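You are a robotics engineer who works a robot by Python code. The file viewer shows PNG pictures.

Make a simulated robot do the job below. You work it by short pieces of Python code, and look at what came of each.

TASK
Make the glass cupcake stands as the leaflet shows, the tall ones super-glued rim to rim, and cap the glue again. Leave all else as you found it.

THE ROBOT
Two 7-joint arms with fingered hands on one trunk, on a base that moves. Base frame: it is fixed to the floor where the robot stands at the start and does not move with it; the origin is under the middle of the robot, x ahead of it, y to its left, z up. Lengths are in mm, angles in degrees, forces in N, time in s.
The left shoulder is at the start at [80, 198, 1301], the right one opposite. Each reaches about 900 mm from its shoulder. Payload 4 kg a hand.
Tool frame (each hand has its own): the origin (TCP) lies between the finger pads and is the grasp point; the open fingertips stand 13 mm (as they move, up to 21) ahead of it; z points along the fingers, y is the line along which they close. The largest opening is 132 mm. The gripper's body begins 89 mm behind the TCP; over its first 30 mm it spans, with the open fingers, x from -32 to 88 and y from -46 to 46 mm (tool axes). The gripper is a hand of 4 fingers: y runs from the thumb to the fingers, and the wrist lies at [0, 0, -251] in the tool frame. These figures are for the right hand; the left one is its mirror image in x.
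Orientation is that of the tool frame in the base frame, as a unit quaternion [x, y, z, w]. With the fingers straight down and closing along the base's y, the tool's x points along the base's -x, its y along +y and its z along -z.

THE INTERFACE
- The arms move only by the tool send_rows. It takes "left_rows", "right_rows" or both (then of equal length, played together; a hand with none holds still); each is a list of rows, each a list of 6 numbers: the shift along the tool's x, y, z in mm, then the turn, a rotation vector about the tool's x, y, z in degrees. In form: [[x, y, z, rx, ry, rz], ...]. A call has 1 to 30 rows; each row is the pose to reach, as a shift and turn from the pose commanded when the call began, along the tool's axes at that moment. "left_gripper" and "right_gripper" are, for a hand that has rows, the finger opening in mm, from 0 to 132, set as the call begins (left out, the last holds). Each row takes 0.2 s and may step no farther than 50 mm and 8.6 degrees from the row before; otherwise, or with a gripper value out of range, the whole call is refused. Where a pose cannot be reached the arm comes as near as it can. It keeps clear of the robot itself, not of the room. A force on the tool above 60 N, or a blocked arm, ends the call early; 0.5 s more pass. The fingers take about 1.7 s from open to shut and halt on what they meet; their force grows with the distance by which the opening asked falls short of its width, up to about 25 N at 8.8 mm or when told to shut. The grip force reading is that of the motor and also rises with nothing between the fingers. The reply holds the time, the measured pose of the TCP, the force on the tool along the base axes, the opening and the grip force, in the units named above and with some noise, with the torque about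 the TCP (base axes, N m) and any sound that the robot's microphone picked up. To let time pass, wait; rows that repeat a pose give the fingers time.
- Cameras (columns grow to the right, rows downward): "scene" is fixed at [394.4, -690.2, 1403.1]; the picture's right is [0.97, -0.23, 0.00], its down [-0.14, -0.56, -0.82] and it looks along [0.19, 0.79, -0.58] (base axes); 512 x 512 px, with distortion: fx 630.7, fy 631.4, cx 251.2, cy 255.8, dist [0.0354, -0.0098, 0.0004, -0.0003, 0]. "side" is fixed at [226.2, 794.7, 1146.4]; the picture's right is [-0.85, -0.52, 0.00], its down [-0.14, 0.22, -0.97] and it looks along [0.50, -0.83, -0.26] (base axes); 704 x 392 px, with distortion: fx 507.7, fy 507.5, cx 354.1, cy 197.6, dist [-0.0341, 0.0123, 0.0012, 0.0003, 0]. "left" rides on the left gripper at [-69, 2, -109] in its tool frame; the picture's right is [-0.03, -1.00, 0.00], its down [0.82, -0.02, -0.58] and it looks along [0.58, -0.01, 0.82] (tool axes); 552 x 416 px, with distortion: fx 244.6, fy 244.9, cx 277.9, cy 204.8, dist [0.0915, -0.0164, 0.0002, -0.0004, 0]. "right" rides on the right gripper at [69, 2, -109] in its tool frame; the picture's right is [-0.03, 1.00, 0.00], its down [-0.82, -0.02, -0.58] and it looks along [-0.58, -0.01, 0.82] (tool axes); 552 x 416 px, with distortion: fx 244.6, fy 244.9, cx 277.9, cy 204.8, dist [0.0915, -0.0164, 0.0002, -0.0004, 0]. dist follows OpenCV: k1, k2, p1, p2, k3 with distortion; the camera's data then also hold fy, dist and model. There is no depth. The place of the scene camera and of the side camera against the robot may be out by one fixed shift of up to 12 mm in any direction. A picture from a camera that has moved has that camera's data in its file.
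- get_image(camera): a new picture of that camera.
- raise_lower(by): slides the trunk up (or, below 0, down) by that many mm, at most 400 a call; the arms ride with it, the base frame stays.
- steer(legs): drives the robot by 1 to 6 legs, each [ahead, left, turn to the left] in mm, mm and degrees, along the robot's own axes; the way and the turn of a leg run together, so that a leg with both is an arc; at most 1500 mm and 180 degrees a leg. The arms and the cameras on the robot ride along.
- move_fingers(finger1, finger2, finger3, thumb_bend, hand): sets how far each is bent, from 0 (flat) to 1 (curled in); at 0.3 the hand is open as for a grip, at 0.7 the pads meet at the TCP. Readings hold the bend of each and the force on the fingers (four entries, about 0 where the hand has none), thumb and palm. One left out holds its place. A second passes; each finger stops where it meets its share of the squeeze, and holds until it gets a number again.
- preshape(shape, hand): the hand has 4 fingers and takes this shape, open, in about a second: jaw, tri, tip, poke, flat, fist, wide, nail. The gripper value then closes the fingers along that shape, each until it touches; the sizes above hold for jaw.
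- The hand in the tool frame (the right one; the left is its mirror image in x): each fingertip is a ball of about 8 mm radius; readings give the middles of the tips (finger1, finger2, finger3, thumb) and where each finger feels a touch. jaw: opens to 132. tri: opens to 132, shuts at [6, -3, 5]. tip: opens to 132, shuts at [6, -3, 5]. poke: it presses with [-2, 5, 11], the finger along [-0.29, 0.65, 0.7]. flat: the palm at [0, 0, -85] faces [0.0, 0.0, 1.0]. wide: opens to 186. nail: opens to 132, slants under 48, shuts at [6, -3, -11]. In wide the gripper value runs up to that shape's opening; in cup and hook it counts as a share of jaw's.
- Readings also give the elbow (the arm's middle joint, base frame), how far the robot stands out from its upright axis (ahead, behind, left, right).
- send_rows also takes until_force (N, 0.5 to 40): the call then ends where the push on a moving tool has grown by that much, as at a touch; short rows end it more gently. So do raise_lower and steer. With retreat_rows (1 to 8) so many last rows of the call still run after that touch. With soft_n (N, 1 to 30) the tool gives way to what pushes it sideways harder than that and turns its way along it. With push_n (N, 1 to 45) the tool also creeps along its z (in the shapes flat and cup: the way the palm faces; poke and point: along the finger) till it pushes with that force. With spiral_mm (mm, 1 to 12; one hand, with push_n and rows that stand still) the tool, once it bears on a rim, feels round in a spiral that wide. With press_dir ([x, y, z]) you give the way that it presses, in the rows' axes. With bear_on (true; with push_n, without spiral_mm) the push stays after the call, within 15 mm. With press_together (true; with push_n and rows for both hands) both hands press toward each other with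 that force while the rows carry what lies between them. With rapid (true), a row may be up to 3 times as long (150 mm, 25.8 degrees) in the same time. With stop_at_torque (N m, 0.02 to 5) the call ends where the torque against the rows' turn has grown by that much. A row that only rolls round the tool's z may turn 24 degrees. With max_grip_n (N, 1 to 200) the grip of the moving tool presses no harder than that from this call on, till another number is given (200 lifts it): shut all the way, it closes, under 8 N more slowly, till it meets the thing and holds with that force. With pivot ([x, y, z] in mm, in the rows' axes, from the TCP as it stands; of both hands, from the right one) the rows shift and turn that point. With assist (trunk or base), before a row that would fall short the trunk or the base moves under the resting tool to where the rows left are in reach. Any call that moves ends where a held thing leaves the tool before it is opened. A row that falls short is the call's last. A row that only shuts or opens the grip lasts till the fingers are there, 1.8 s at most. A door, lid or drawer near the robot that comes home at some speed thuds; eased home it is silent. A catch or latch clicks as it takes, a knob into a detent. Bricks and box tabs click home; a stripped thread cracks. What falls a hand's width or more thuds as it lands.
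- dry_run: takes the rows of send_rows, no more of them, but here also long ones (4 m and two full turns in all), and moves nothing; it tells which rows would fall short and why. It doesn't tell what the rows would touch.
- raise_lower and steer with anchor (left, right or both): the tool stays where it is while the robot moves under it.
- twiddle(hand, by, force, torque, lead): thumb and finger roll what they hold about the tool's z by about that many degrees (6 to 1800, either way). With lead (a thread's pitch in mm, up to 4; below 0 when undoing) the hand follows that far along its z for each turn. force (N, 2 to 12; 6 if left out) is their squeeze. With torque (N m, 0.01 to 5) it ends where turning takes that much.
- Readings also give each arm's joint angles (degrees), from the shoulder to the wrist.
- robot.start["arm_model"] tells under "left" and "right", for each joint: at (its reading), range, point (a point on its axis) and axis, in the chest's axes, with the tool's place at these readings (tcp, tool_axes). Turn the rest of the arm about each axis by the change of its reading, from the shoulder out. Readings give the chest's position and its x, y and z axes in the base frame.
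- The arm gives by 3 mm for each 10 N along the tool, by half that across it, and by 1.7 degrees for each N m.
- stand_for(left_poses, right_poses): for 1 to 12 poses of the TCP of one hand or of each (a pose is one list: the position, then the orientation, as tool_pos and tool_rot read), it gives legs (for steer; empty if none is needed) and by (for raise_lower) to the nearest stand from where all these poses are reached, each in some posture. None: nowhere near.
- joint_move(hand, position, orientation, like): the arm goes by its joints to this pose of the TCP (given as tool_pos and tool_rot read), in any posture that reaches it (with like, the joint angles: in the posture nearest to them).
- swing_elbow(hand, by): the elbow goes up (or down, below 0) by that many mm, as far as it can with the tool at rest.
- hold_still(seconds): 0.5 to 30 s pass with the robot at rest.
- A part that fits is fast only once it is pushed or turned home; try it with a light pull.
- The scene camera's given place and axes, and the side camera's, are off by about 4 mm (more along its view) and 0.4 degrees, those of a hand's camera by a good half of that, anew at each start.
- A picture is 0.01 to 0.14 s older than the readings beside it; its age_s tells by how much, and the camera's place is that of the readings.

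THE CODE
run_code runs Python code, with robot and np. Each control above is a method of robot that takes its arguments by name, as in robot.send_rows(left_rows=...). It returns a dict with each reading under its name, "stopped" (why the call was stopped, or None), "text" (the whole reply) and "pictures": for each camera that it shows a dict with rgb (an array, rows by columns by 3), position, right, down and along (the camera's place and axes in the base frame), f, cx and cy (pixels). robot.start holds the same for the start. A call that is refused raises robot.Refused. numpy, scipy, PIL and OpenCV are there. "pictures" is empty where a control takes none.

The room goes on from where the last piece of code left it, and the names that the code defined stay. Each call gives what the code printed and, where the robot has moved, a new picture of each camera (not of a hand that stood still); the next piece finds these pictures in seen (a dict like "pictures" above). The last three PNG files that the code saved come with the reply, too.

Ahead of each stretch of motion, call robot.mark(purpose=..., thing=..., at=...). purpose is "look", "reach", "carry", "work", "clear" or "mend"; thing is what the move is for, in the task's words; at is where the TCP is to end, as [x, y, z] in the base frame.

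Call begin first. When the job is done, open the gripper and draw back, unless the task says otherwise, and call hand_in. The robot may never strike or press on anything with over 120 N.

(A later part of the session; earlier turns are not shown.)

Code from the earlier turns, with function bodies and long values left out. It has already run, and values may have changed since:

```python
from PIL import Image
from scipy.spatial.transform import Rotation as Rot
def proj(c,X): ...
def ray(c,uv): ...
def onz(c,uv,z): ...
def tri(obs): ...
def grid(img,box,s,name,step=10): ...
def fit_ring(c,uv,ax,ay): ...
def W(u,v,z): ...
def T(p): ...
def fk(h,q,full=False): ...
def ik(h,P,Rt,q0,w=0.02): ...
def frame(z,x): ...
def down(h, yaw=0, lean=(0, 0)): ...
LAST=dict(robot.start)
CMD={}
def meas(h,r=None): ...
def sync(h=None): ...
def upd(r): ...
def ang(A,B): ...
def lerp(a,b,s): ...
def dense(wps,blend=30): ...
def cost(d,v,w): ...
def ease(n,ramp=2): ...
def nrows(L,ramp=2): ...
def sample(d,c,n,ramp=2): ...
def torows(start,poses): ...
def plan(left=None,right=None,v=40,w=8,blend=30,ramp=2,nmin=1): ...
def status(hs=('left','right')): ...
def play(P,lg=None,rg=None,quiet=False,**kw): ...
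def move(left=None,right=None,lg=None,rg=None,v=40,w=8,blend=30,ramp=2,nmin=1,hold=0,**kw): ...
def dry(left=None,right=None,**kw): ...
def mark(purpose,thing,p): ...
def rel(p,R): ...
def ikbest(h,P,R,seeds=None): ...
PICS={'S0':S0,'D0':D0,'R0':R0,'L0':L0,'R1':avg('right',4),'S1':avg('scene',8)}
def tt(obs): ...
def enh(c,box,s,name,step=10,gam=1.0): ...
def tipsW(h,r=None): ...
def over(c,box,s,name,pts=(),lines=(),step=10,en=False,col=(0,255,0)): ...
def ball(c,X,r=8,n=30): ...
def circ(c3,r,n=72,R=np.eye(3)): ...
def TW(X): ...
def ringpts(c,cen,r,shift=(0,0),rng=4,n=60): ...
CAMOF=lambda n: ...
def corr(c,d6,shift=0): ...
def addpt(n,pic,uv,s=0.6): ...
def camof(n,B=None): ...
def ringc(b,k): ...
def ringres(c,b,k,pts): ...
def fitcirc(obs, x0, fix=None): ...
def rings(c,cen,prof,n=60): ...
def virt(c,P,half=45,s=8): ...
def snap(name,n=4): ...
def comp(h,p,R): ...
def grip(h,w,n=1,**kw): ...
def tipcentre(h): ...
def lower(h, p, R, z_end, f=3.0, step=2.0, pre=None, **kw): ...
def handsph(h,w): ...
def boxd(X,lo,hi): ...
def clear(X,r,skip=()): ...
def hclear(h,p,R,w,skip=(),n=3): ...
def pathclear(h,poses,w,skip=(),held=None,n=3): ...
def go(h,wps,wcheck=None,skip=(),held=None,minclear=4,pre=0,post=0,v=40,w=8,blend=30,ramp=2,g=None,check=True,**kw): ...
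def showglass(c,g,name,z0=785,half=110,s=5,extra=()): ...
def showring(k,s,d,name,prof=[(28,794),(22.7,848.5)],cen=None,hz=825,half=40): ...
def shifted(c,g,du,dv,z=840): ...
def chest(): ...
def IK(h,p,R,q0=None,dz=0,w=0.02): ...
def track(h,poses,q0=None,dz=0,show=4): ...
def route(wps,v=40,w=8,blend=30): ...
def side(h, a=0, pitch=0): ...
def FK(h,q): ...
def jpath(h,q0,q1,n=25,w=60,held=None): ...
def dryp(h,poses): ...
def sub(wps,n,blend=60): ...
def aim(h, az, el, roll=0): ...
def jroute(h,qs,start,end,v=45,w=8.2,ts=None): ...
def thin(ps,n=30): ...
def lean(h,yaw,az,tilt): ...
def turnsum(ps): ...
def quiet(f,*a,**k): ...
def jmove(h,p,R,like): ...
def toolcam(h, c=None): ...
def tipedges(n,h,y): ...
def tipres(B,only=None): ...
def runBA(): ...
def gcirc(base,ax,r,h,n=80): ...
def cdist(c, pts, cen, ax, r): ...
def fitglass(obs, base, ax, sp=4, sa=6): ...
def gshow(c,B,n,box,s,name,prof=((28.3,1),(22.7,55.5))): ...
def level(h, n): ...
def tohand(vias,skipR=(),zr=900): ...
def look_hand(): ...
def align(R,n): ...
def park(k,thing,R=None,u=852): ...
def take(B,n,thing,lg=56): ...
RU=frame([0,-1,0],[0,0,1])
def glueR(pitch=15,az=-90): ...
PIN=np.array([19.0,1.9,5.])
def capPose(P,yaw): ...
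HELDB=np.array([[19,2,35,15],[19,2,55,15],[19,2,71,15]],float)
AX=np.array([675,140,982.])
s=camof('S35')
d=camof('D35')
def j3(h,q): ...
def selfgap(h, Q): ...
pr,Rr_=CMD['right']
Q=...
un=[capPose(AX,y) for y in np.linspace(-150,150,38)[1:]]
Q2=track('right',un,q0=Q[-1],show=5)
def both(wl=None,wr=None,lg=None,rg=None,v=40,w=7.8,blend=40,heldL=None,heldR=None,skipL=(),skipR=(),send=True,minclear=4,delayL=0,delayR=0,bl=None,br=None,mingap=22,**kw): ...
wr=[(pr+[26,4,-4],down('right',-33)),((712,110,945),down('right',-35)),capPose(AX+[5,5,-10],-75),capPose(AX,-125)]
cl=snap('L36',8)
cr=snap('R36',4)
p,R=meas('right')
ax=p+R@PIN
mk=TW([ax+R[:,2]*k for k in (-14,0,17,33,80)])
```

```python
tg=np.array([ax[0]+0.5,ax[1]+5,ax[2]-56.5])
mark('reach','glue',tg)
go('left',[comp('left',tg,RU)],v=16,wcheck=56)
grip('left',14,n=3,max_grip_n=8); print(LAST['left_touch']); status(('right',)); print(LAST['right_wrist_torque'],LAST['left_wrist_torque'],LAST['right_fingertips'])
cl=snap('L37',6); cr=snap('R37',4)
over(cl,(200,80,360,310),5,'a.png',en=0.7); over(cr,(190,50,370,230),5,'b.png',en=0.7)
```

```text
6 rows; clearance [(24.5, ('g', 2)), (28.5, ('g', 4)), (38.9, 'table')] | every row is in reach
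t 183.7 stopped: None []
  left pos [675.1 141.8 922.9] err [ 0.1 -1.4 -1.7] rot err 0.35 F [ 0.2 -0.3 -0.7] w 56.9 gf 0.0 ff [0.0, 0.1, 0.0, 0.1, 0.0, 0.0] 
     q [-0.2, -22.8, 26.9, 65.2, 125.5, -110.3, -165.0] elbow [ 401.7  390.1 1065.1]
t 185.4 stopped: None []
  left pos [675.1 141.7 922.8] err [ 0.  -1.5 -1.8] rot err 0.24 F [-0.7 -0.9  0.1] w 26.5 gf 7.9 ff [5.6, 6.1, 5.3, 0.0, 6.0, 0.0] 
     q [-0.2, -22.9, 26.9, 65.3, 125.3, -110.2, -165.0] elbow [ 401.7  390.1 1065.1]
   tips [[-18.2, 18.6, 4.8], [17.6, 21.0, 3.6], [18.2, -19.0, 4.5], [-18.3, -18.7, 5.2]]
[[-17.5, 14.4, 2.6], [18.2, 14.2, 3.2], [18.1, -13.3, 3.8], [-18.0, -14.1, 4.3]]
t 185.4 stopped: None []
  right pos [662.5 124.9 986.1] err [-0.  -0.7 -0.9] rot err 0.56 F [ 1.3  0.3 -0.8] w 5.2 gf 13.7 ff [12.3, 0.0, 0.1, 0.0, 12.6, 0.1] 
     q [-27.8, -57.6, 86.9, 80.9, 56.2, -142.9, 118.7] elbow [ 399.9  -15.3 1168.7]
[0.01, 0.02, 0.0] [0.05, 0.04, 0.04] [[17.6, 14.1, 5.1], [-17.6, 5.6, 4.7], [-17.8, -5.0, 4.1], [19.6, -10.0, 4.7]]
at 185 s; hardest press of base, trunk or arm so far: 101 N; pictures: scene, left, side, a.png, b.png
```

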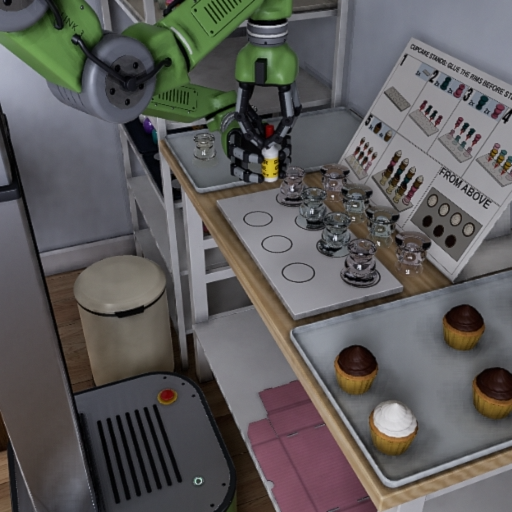

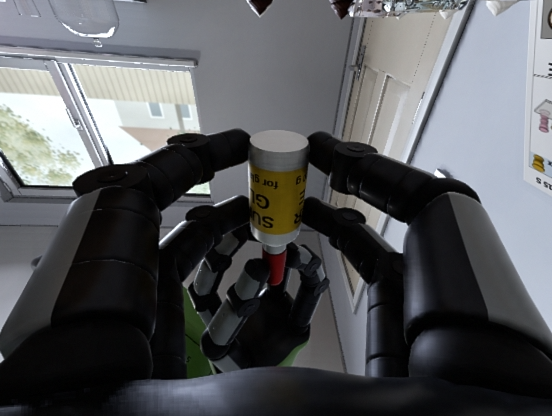

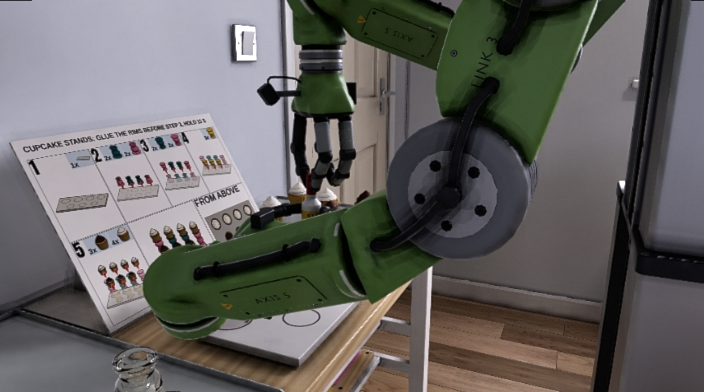

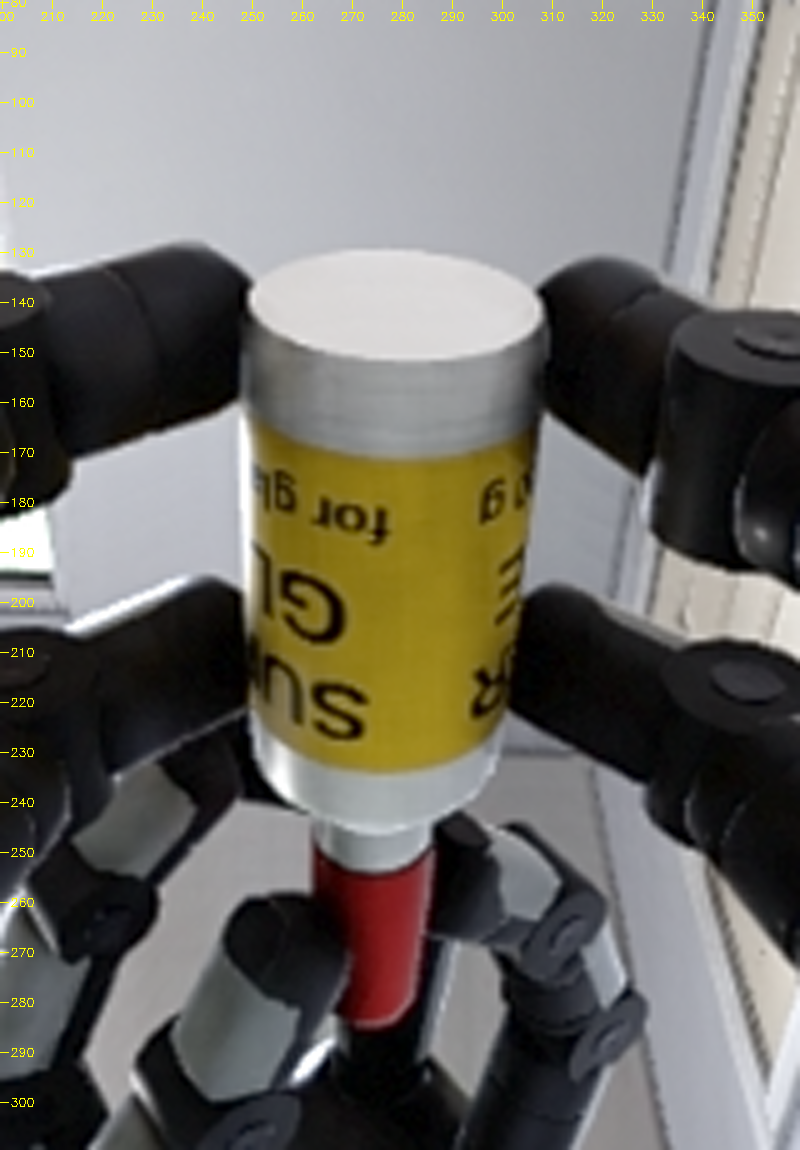

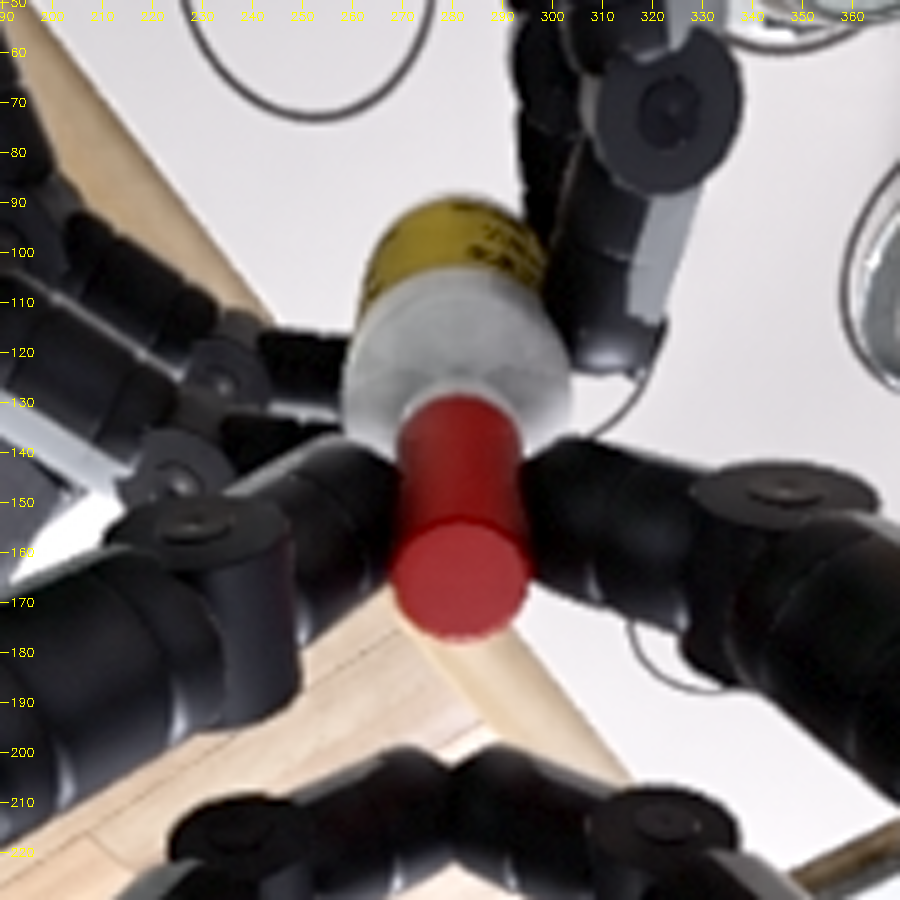

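```python
def turnposes(deg,rise,step=8.3,pin=None):
    p,R=CMD['right']; pin=PIN if pin is None else pin; c=p+R@pin; n=nrows(abs(deg)/step,1); s=np.cumsum(ease(n,1)); s/=s[-1]
    out=[]
    for x in s:
        Rn=R@Rot.from_euler('z',deg*x,degrees=True).as_matrix(); out.append((c-R[:,2]*rise*x-Rn@pin,Rn))
    return out
PIN=np.array([18.7,1.9,5.])
def capstat(n):
    status(); print('torque R',LAST['right_wrist_torque'],'L',LAST['left_wrist_torque'],LAST['right_fingertips'],LAST['left_fingertips'])
    print([l for l in LAST['text'].split('\n') if 'allow' in l or 'leant' in l or 'click' in l or 'mean force' in l])
    cl=snap('L%d'%n,6); cr=snap('R%d'%n,4)
    Image.fromarray(np.hstack([over(camof('L37'),(235,120,320,300),6,None,en=0.7),over(cl,(235,120,320,300),6,None,en=0.7)])).save('a.png')
    over(cr,(230,80,330,200),7,'b.png',en=0.7); return cl,cr
ps=turnposes(-90,0.5); print(selfgap('right',quiet(track,'right',ps)).min(),dryp('right',ps))
mark('work','glue cap',ps[-1][0])
r=play({'right':ps},quiet=True)
cl,cr=capstat(38)
```

```text
73.01432902110693 every row is in reach
t 188.3 stopped: None []
  left pos [675.  142.5 922.8] err [-0.  -0.7 -1.8] rot err 0.49 F [-4.3  0.4  1. ] w 26.6 gf 7.9 ff [6.5, 8.2, 3.6, 0.0, 7.1, 0.0] 
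     q [0.0, -21.9, 25.3, 64.9, 125.7, -110.5, -166.3] elbow [ 403.1  390.  1070.1]
  right pos [688.7 125.5 986.4] err [-0.3 -2.  -1.1] rot err 0.57 F [ 3.8 -1.3 -1.1] w 3.3 gf 13.8 ff [12.3, 0.0, 0.0, 0.1, 8.7, 0.1] 
     q [-26.0, -46.7, 79.5, 79.9, 60.0, -148.3, 31.2] elbow [ 421.3   -2.2 1155.3]
torque R [-0.01, -0.04, -0.12] L [-0.01, -0.24, 0.03] [[17.8, 12.4, 3.9], [-17.6, 5.6, 4.7], [-17.8, -5.0, 4.1], [19.6, -7.2, 5.1]] [[-17.8, 20.0, 4.3], [18.0, 20.6, 4.4], [17.9, -16.6, 4.3], [-18.4, -19.2, 4.6]]
["right joints allow a turn about the tool's z of: [150.0, -210.0]"]
at 188 s; hardest press of base, trunk or arm so far: 101 N; pictures: scene, right, left, side, a.png, b.png
```

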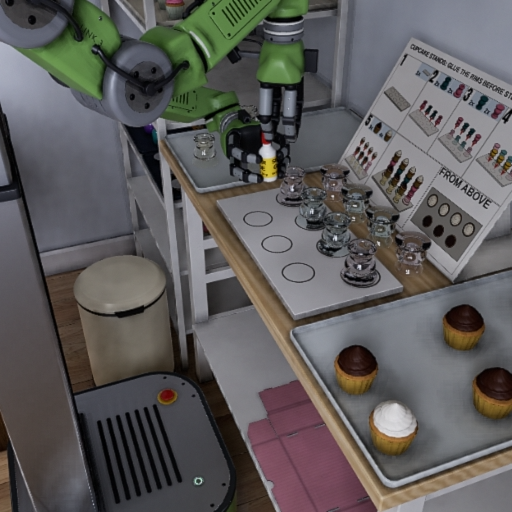

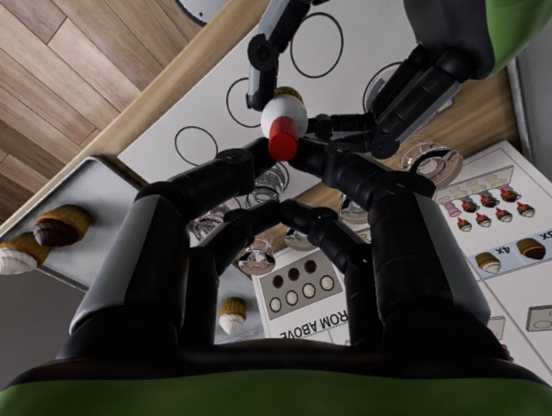

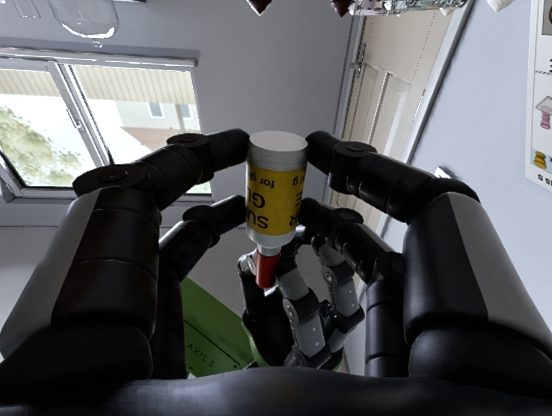

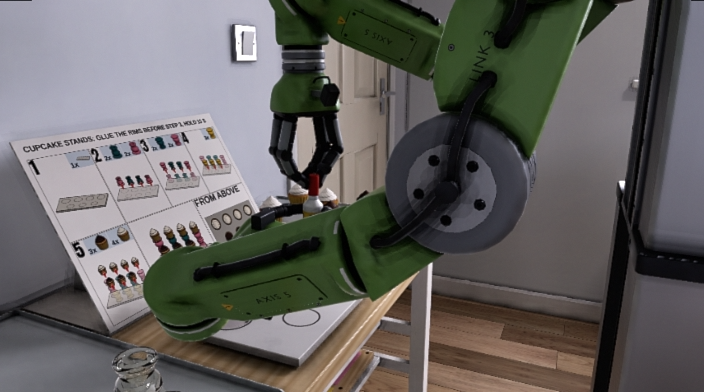

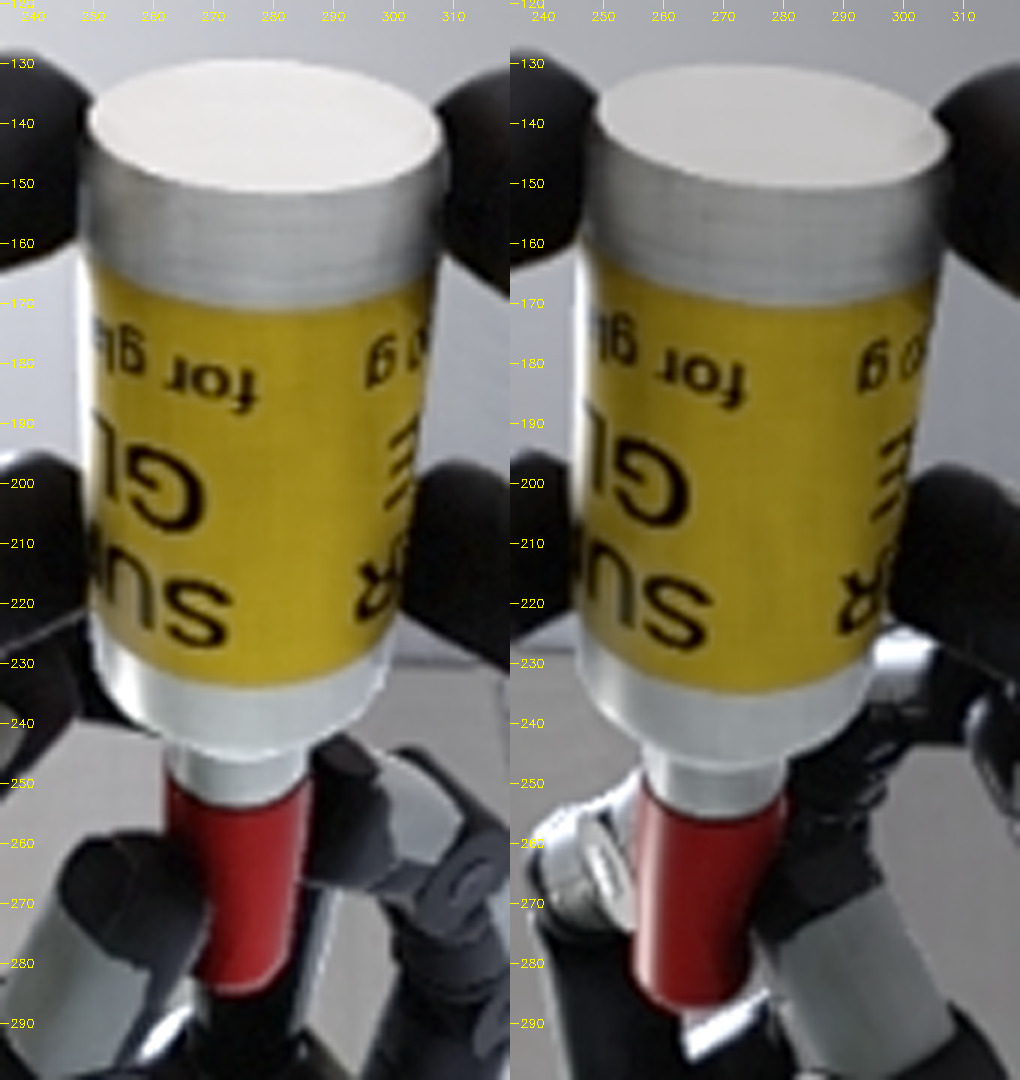

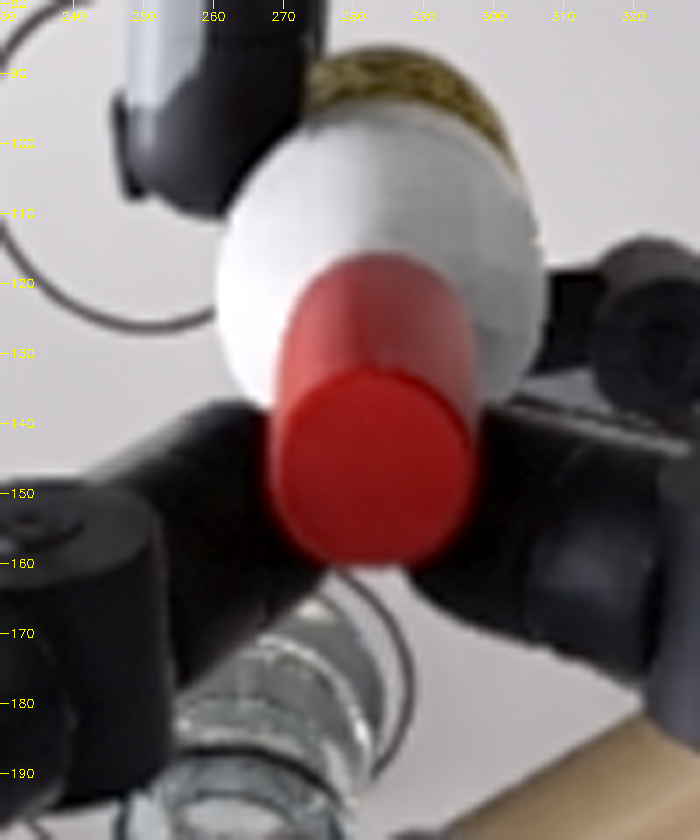

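```python
cl=snap('L39',6); cr=snap('R39',6); cs=snap('S39',6); cd=snap('D39',6)
from PIL import Image
Image.fromarray(np.hstack([over(cl,(176,60,376,360),3,None),over(cr,(176,60,376,360),3,None)])).save('a.png')
```

```text
at 188 s; hardest press of base, trunk or arm so far: 101 N; pictures: a.png
```

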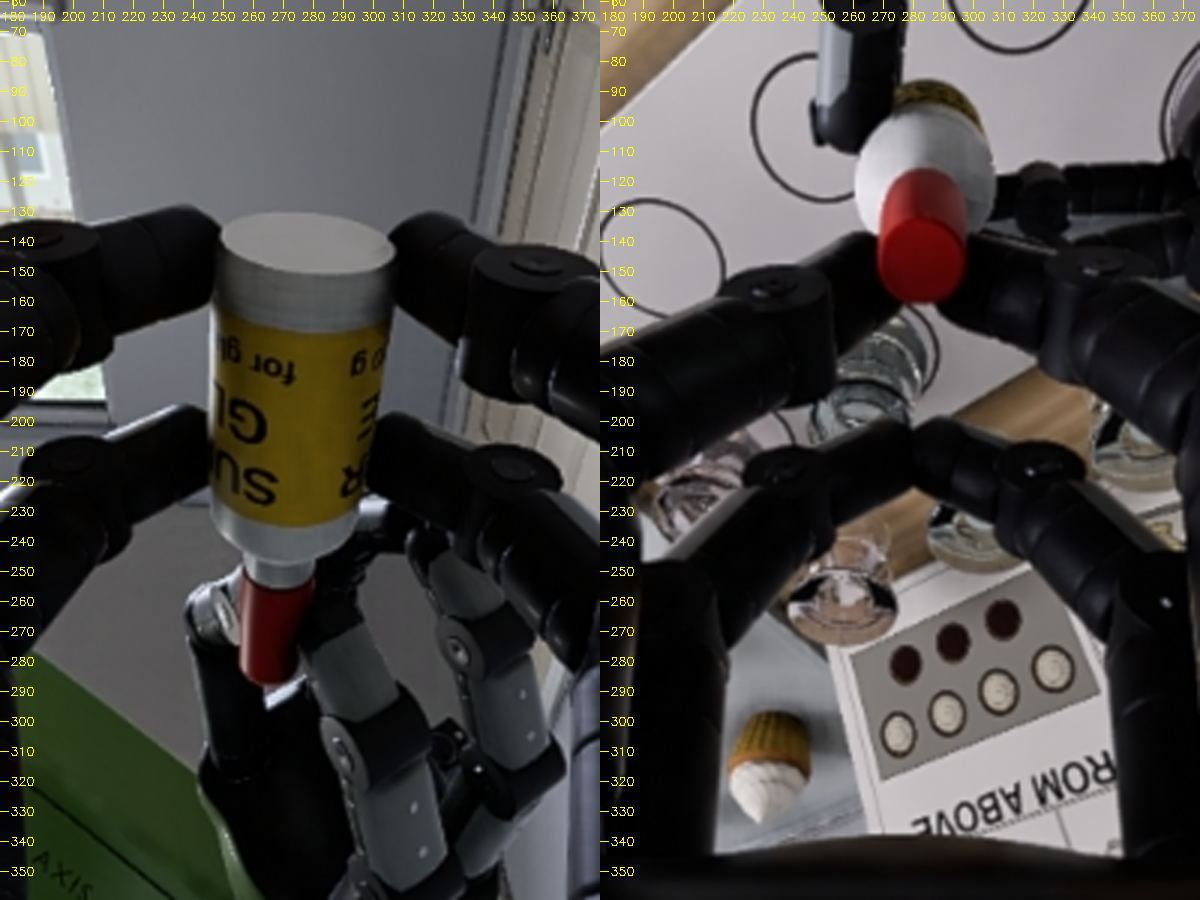

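```python
Image.fromarray(np.hstack([over(camof('L37'),(235,120,320,300),6,None,en=0.7),over(cl,(235,120,320,300),6,None,en=0.7)])).save('a.png')
over(cs,(0,0,512,512),2,'b.png',step=50)
over(cd,(0,0,704,392),2,'c.png',step=50)
print(sorted(PICS.keys()))
print(PIN, PICS['L37']['tips'], PICS['L37']['tool'])
```

```text
['D0', 'D10', 'D12', 'D14', 'D19', 'D3', 'D35', 'D39', 'D5', 'D6', 'D8', 'L0', 'L10', 'L11', 'L12', 'L13', 'L14', 'L16', 'L19', 'L2', 'L20', 'L21', 'L22', 'L23', 'L24', 'L26', 'L27', 'L29', 'L3', 'L35', 'L36', 'L37', 'L38', 'L39', 'L4', 'L5', 'L6', 'L7', 'L8', 'L9', 'R0', 'R1', 'R15', 'R16', 'R17', 'R18', 'R19', 'R20', 'R21', 'R22', 'R23', 'R26', 'R29', 'R3', 'R30', 'R31', 'R32', 'R33', 'R34', 'R35', 'R36', 'R37', 'R38', 'R39', 'Rpk0', 'Rpk1', 'Rpk2', 'S0', 'S1', 'S10', 'S12', 'S14', 'S19', 'S2', 'S3', 'S35', 'S39', 'S6', 'S8']
[18.7  1.9  5. ] {'left': array([[-18.2,  18.6,   4.8],
       [ 17.6,  21. ,   3.6],
       [ 18.2, -19. ,   4.5],
       [-18.3, -18.7,   5.2]]), 'right': array([[ 17.6,  14.1,   5.1],
       [-17.6,   5.6,   4.7],
       [-17.8,  -5. ,   4.1],
       [ 19.6, -10. ,   4.7]])} {'left': (array([675.1, 141.7, 922.8]), array([[ 0., -1., -0.],
       [-0.,  0., -1.],
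       [ 1.,  0., -0.]])), 'right': (array([662.5, 124.9, 986.1]), array([[ 0.6,  0.8, -0. ],
       [ 0.8, -0.6,  0. ],
       [-0. , -0. , -1. ]]))}
at 188 s; hardest press of base, trunk or arm so far: 101 N; pictures: a.png, b.png, c.png
```

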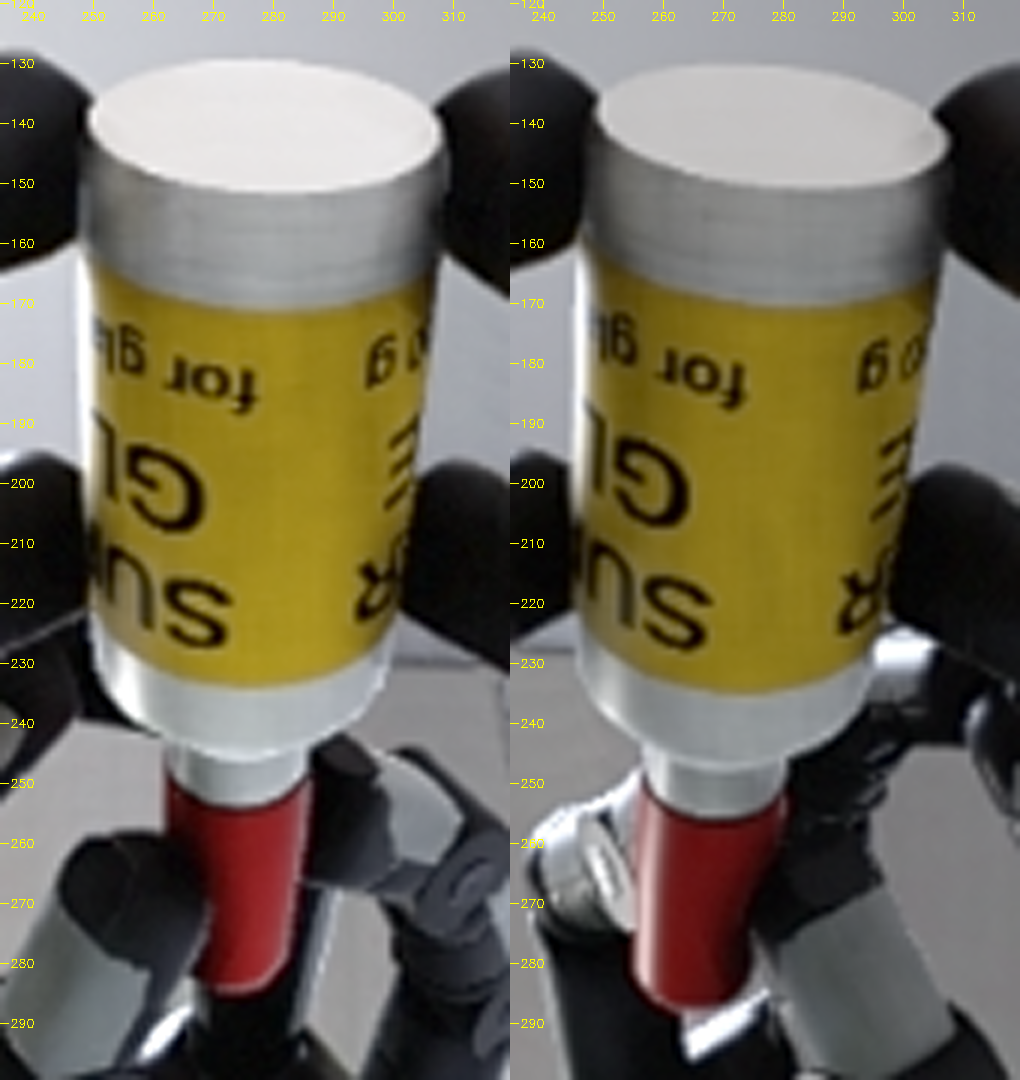

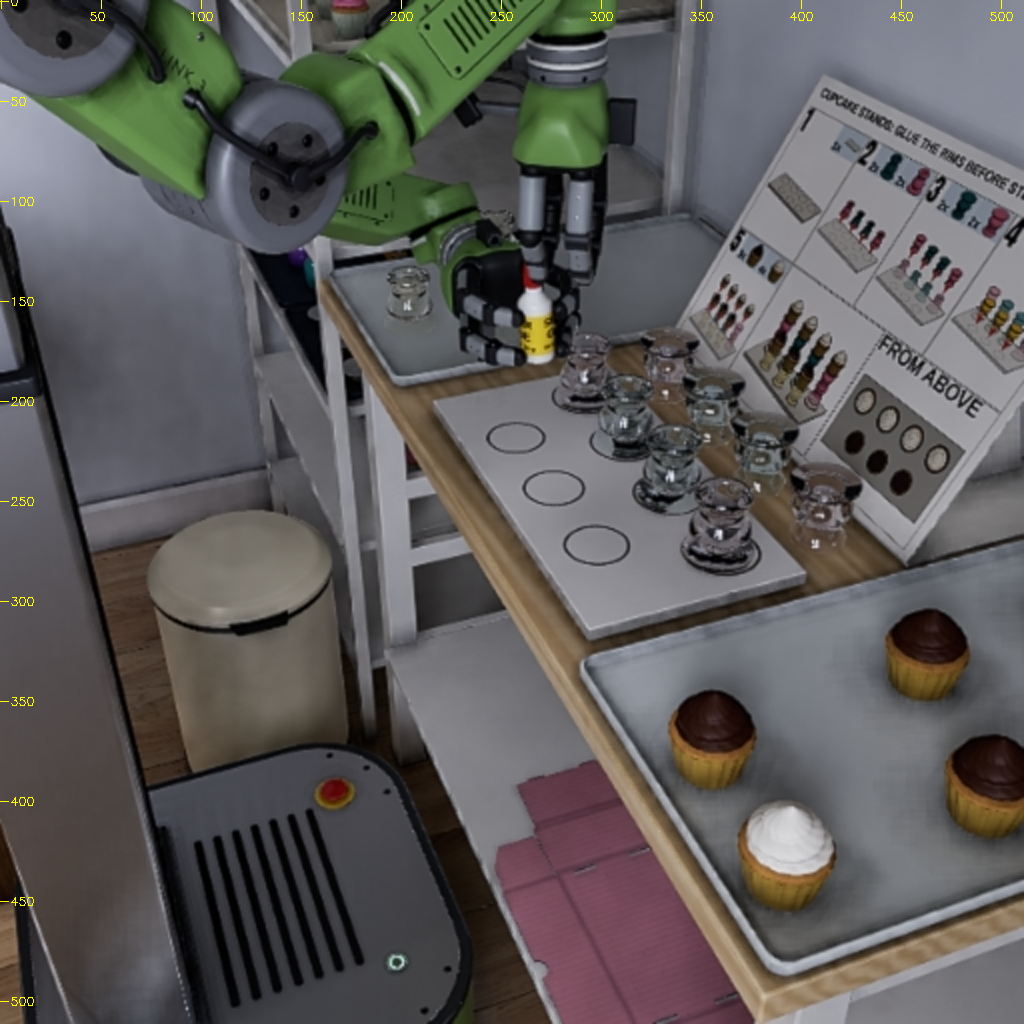

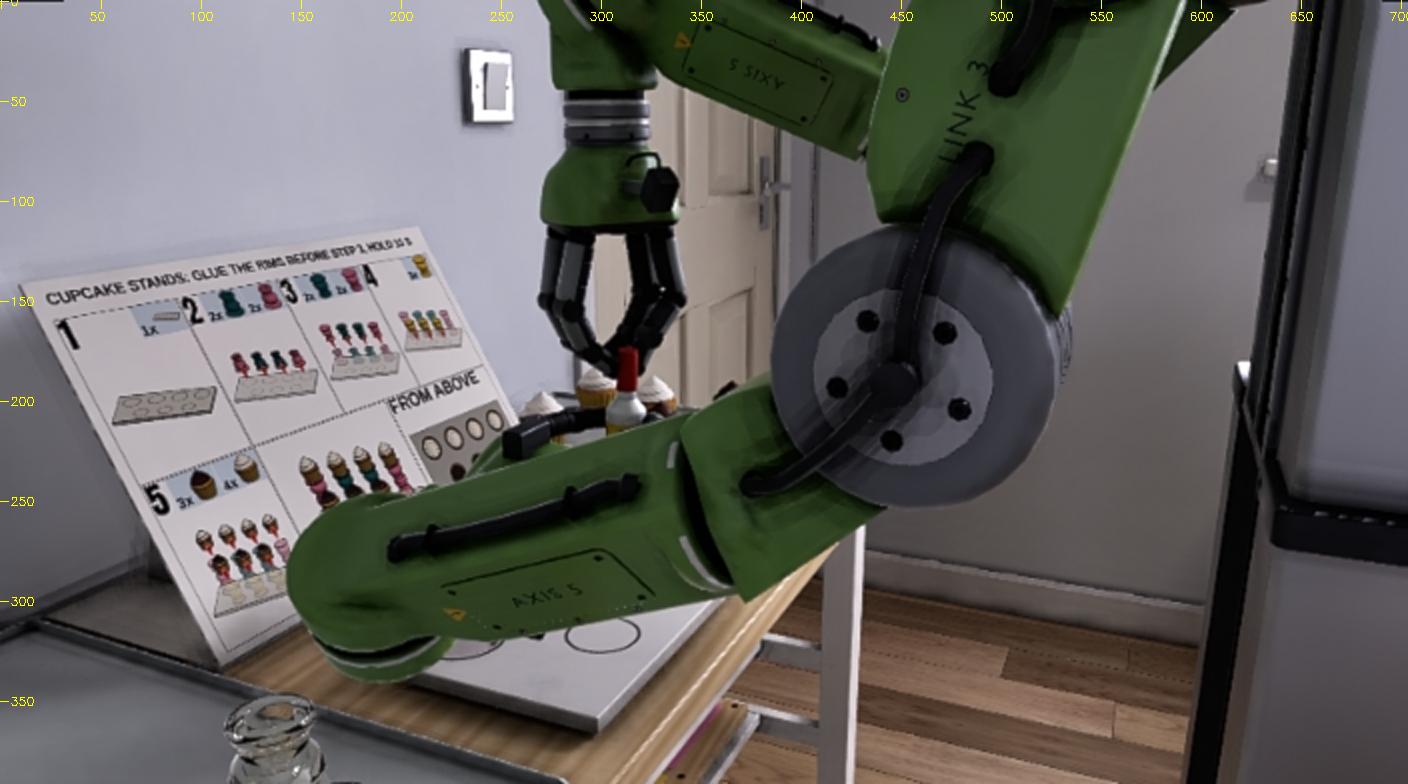

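```python
mark('mend','glue cap',CMD['right'][0])
grip('right',24,n=2)
cl,cr=capstat(40)
print(LAST['left_fingertips'])
```

```text
t 190.2 stopped: None []
  right pos [688.8 125.8 986.4] err [-0.3 -1.7 -1.1] rot err 0.64 F [0.1 0.4 0.2] w 24.4 gf 0.1 ff [0.0, 0.0, 0.0, 0.1, 0.0, 0.0] 
     q [-26.0, -46.6, 79.6, 79.7, 60.1, -148.4, 31.2] elbow [ 421.3   -2.2 1155.3]
   tips [[17.4, 21.1, 5.3], [-18.7, 18.5, 5.2], [-17.8, -19.0, 4.3], [17.8, -19.7, 5.8]]
t 190.2 stopped: None []
  left pos [675.2 142.2 923.9] err [ 0.2 -1.1 -0.7] rot err 0.33 F [0.7 0.3 1.3] w 26.5 gf 8.2 ff [6.1, 6.2, 5.4, 0.1, 6.9, 0.0] 
     q [0.0, -21.8, 25.4, 64.8, 125.5, -110.4, -165.9] elbow [ 406.2  396.8 1071.4]
  right pos [688.8 125.8 986.4] err [-0.3 -1.7 -1.1] rot err 0.64 F [0.1 0.4 0.2] w 24.4 gf 0.1 ff [0.0, 0.0, 0.0, 0.1, 0.0, 0.0] 
     q [-26.0, -46.6, 79.6, 79.7, 60.1, -148.4, 31.2] elbow [ 421.3   -2.2 1155.3]
torque R [0.03, -0.02, -0.03] L [-0.02, -0.01, 0.0] [[17.4, 21.1, 5.3], [-18.7, 18.5, 5.2], [-17.8, -19.0, 4.3], [17.8, -19.7, 5.8]] [[-17.9, 18.2, 3.7], [18.4, 19.4, 4.2], [17.9, -18.2, 4.3], [-18.6, -19.4, 3.5]]
['left_mean force: [-1.64, 0.26, 0.06]', 'right_mean force: [1.87, -0.18, -0.19]', "right joints allow a turn about the tool's z of: [150.0, -210.0]"]
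[[-17.9, 18.2, 3.7], [18.4, 19.4, 4.2], [17.9, -18.2, 4.3], [-18.6, -19.4, 3.5]]
at 190 s; hardest press of base, trunk or arm so far: 101 N; pictures: scene, right, left, side, a.png, b.png
```

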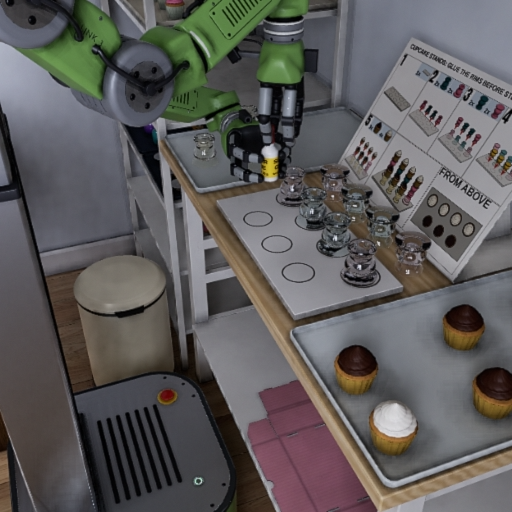

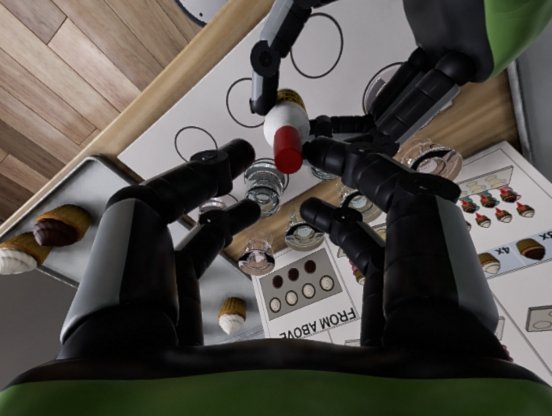

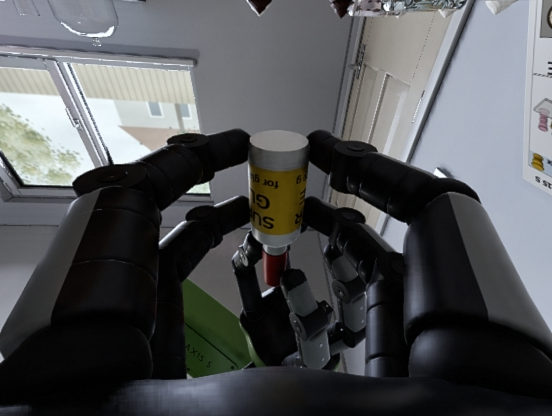

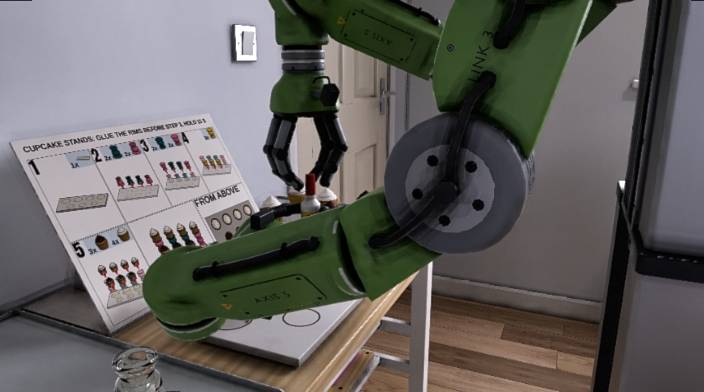

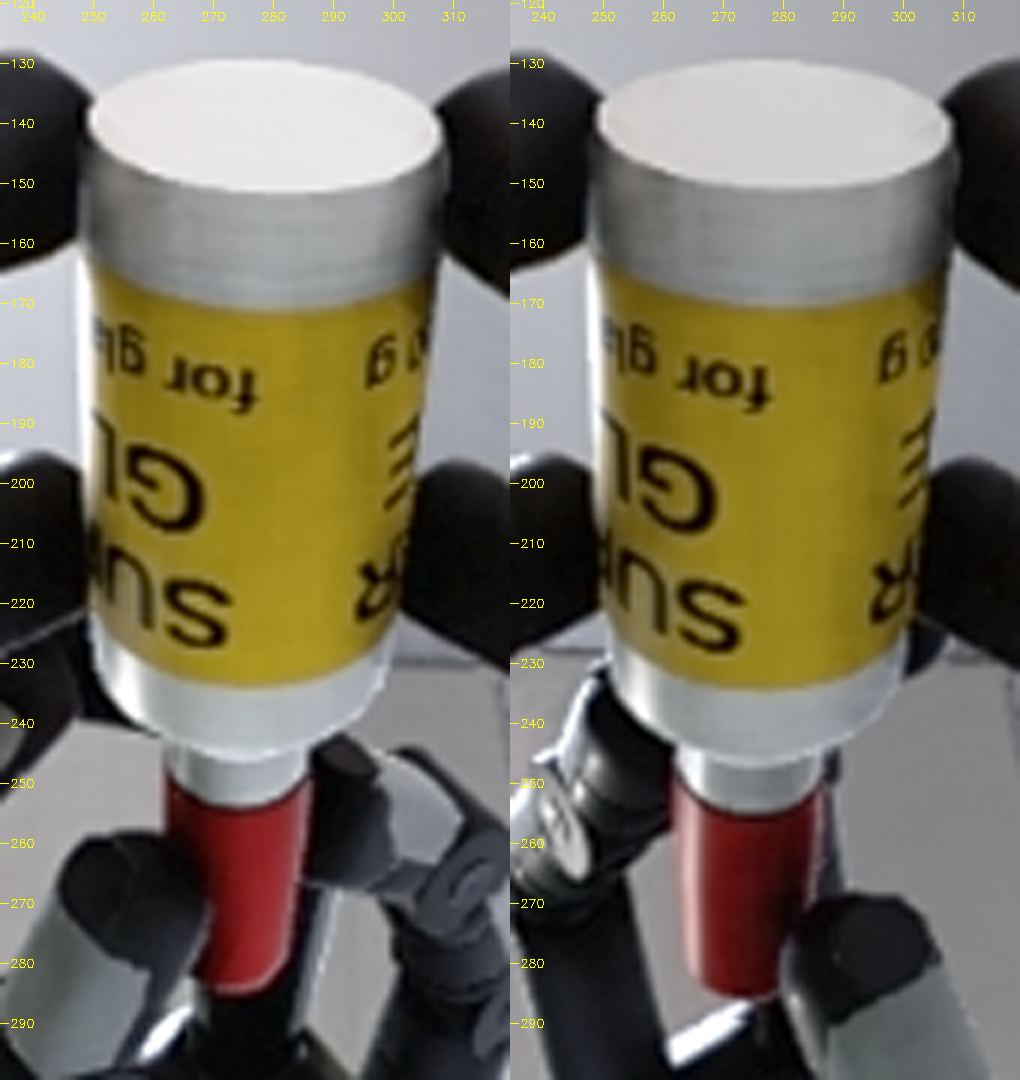

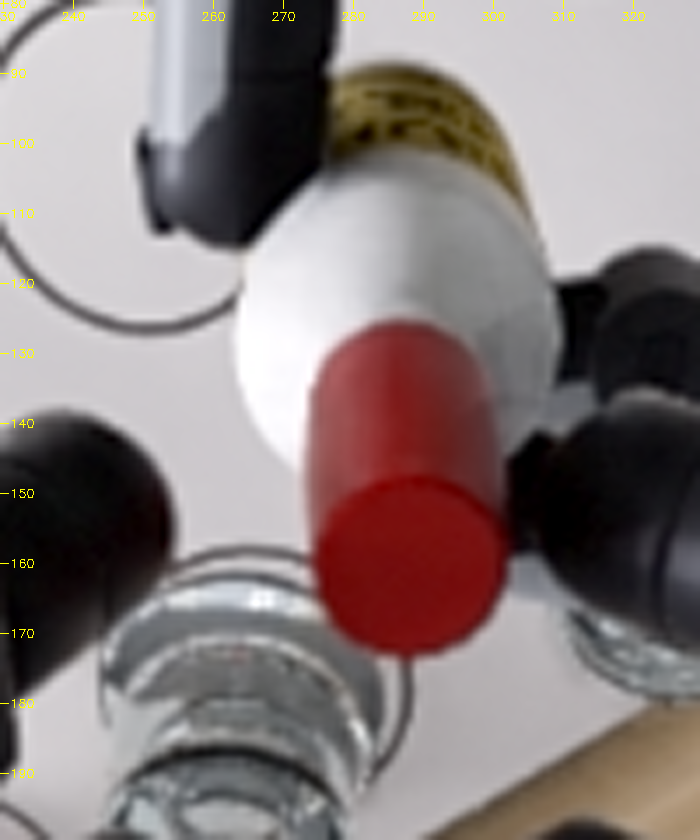

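```python
def redmask(c):
    f=c['f32']; return f[...,0]-0.5*(f[...,1]+f[...,2])
for nm,px in (('R37',(281.5,165.5)),('R40',(288.2,160.7))):
    c=camof(nm); p,R=PICS[nm]['tool']['right']
    for z in (991,993,995):
        P=T(onz(c,px,z)); print(nm,z,P,'tool',R.T@(P-p))
```

```text
R37 991 [673.1 136.  991. ] tool [15.2  2.4 -4.9]
R37 993 [673.6 136.8 993. ] tool [16.2  2.4 -6.9]
R37 995 [674.2 137.7 995. ] tool [17.1  2.3 -8.9]
R40 991 [676.7 140.9 991. ] tool [18.5  5.6 -4.7]
R40 993 [675.9 141.4 993. ] tool [19.4  5.6 -6.7]
R40 995 [675.1 141.9 995. ] tool [20.3  5.5 -8.7]
at 190 s; hardest press of base, trunk or arm so far: 101 N; pictures: none, as the robot has not moved
```

```python
p,R=CMD['right']
tgt=(p+R@np.array([1.3,4.8,0]),R)
mark('reach','glue cap',tgt[0])
play({'right':[(p+R@np.array([0.7,2.6,0]),R),tgt]},quiet=True)
grip('right',0,n=2,max_grip_n=16)
cl,cr=capstat(41)
c=cr; p,R=PICS['R41']['tool']['right']
```

```text
t 192.7 stopped: None []
  right pos [689.5 131.  986.2] err [-1.2 -1.2 -1.3] rot err 0.64 F [-0.5 -0.1 -0.5] w 5.9 gf 11.7 ff [10.1, 0.1, 0.1, 0.0, 10.4, 0.1] 
     q [-26.7, -46.0, 79.8, 78.8, 60.0, -148.2, 31.8] elbow [ 426.4   -3.8 1154.5]
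   tips [[17.9, 11.7, 5.3], [-18.3, 4.9, 4.3], [-18.2, -5.0, 3.9], [18.1, -11.8, 5.3]]
t 192.7 stopped: None []
  left pos [675.1 142.3 924. ] err [ 0.1 -0.9 -0.6] rot err 0.12 F [ 0.1 -0.1 -0.1] w 26.1 gf 8.1 ff [5.8, 5.9, 5.2, 0.0, 7.0, 0.1] 
     q [0.0, -21.8, 25.3, 64.8, 125.6, -110.4, -165.9] elbow [ 406.2  396.8 1071.4]
  right pos [689.5 131.  986.2] err [-1.2 -1.2 -1.3] rot err 0.64 F [-0.5 -0.1 -0.5] w 5.9 gf 11.7 ff [10.1, 0.1, 0.1, 0.0, 10.4, 0.1] 
     q [-26.7, -46.0, 79.8, 78.8, 60.0, -148.2, 31.8] elbow [ 426.4   -3.8 1154.5]
torque R [0.0, -0.01, 0.04] L [-0.01, -0.02, -0.02] [[17.9, 11.7, 5.3], [-18.3, 4.9, 4.3], [-18.2, -5.0, 3.9], [18.1, -11.8, 5.3]] [[-17.9, 18.2, 3.7], [18.0, 19.0, 4.5], [17.9, -18.2, 4.3], [-17.4, -18.8, 3.9]]
['left_mean force: [0.14, 0.14, -0.03]', 'right_mean force: [-0.27, -0.18, -0.05]', "right joints allow a turn about the tool's z of: [150.0, -210.0]"]
at 193 s; hardest press of base, trunk or arm so far: 101 N; pictures: scene, right, left, side, a.png, b.png
```

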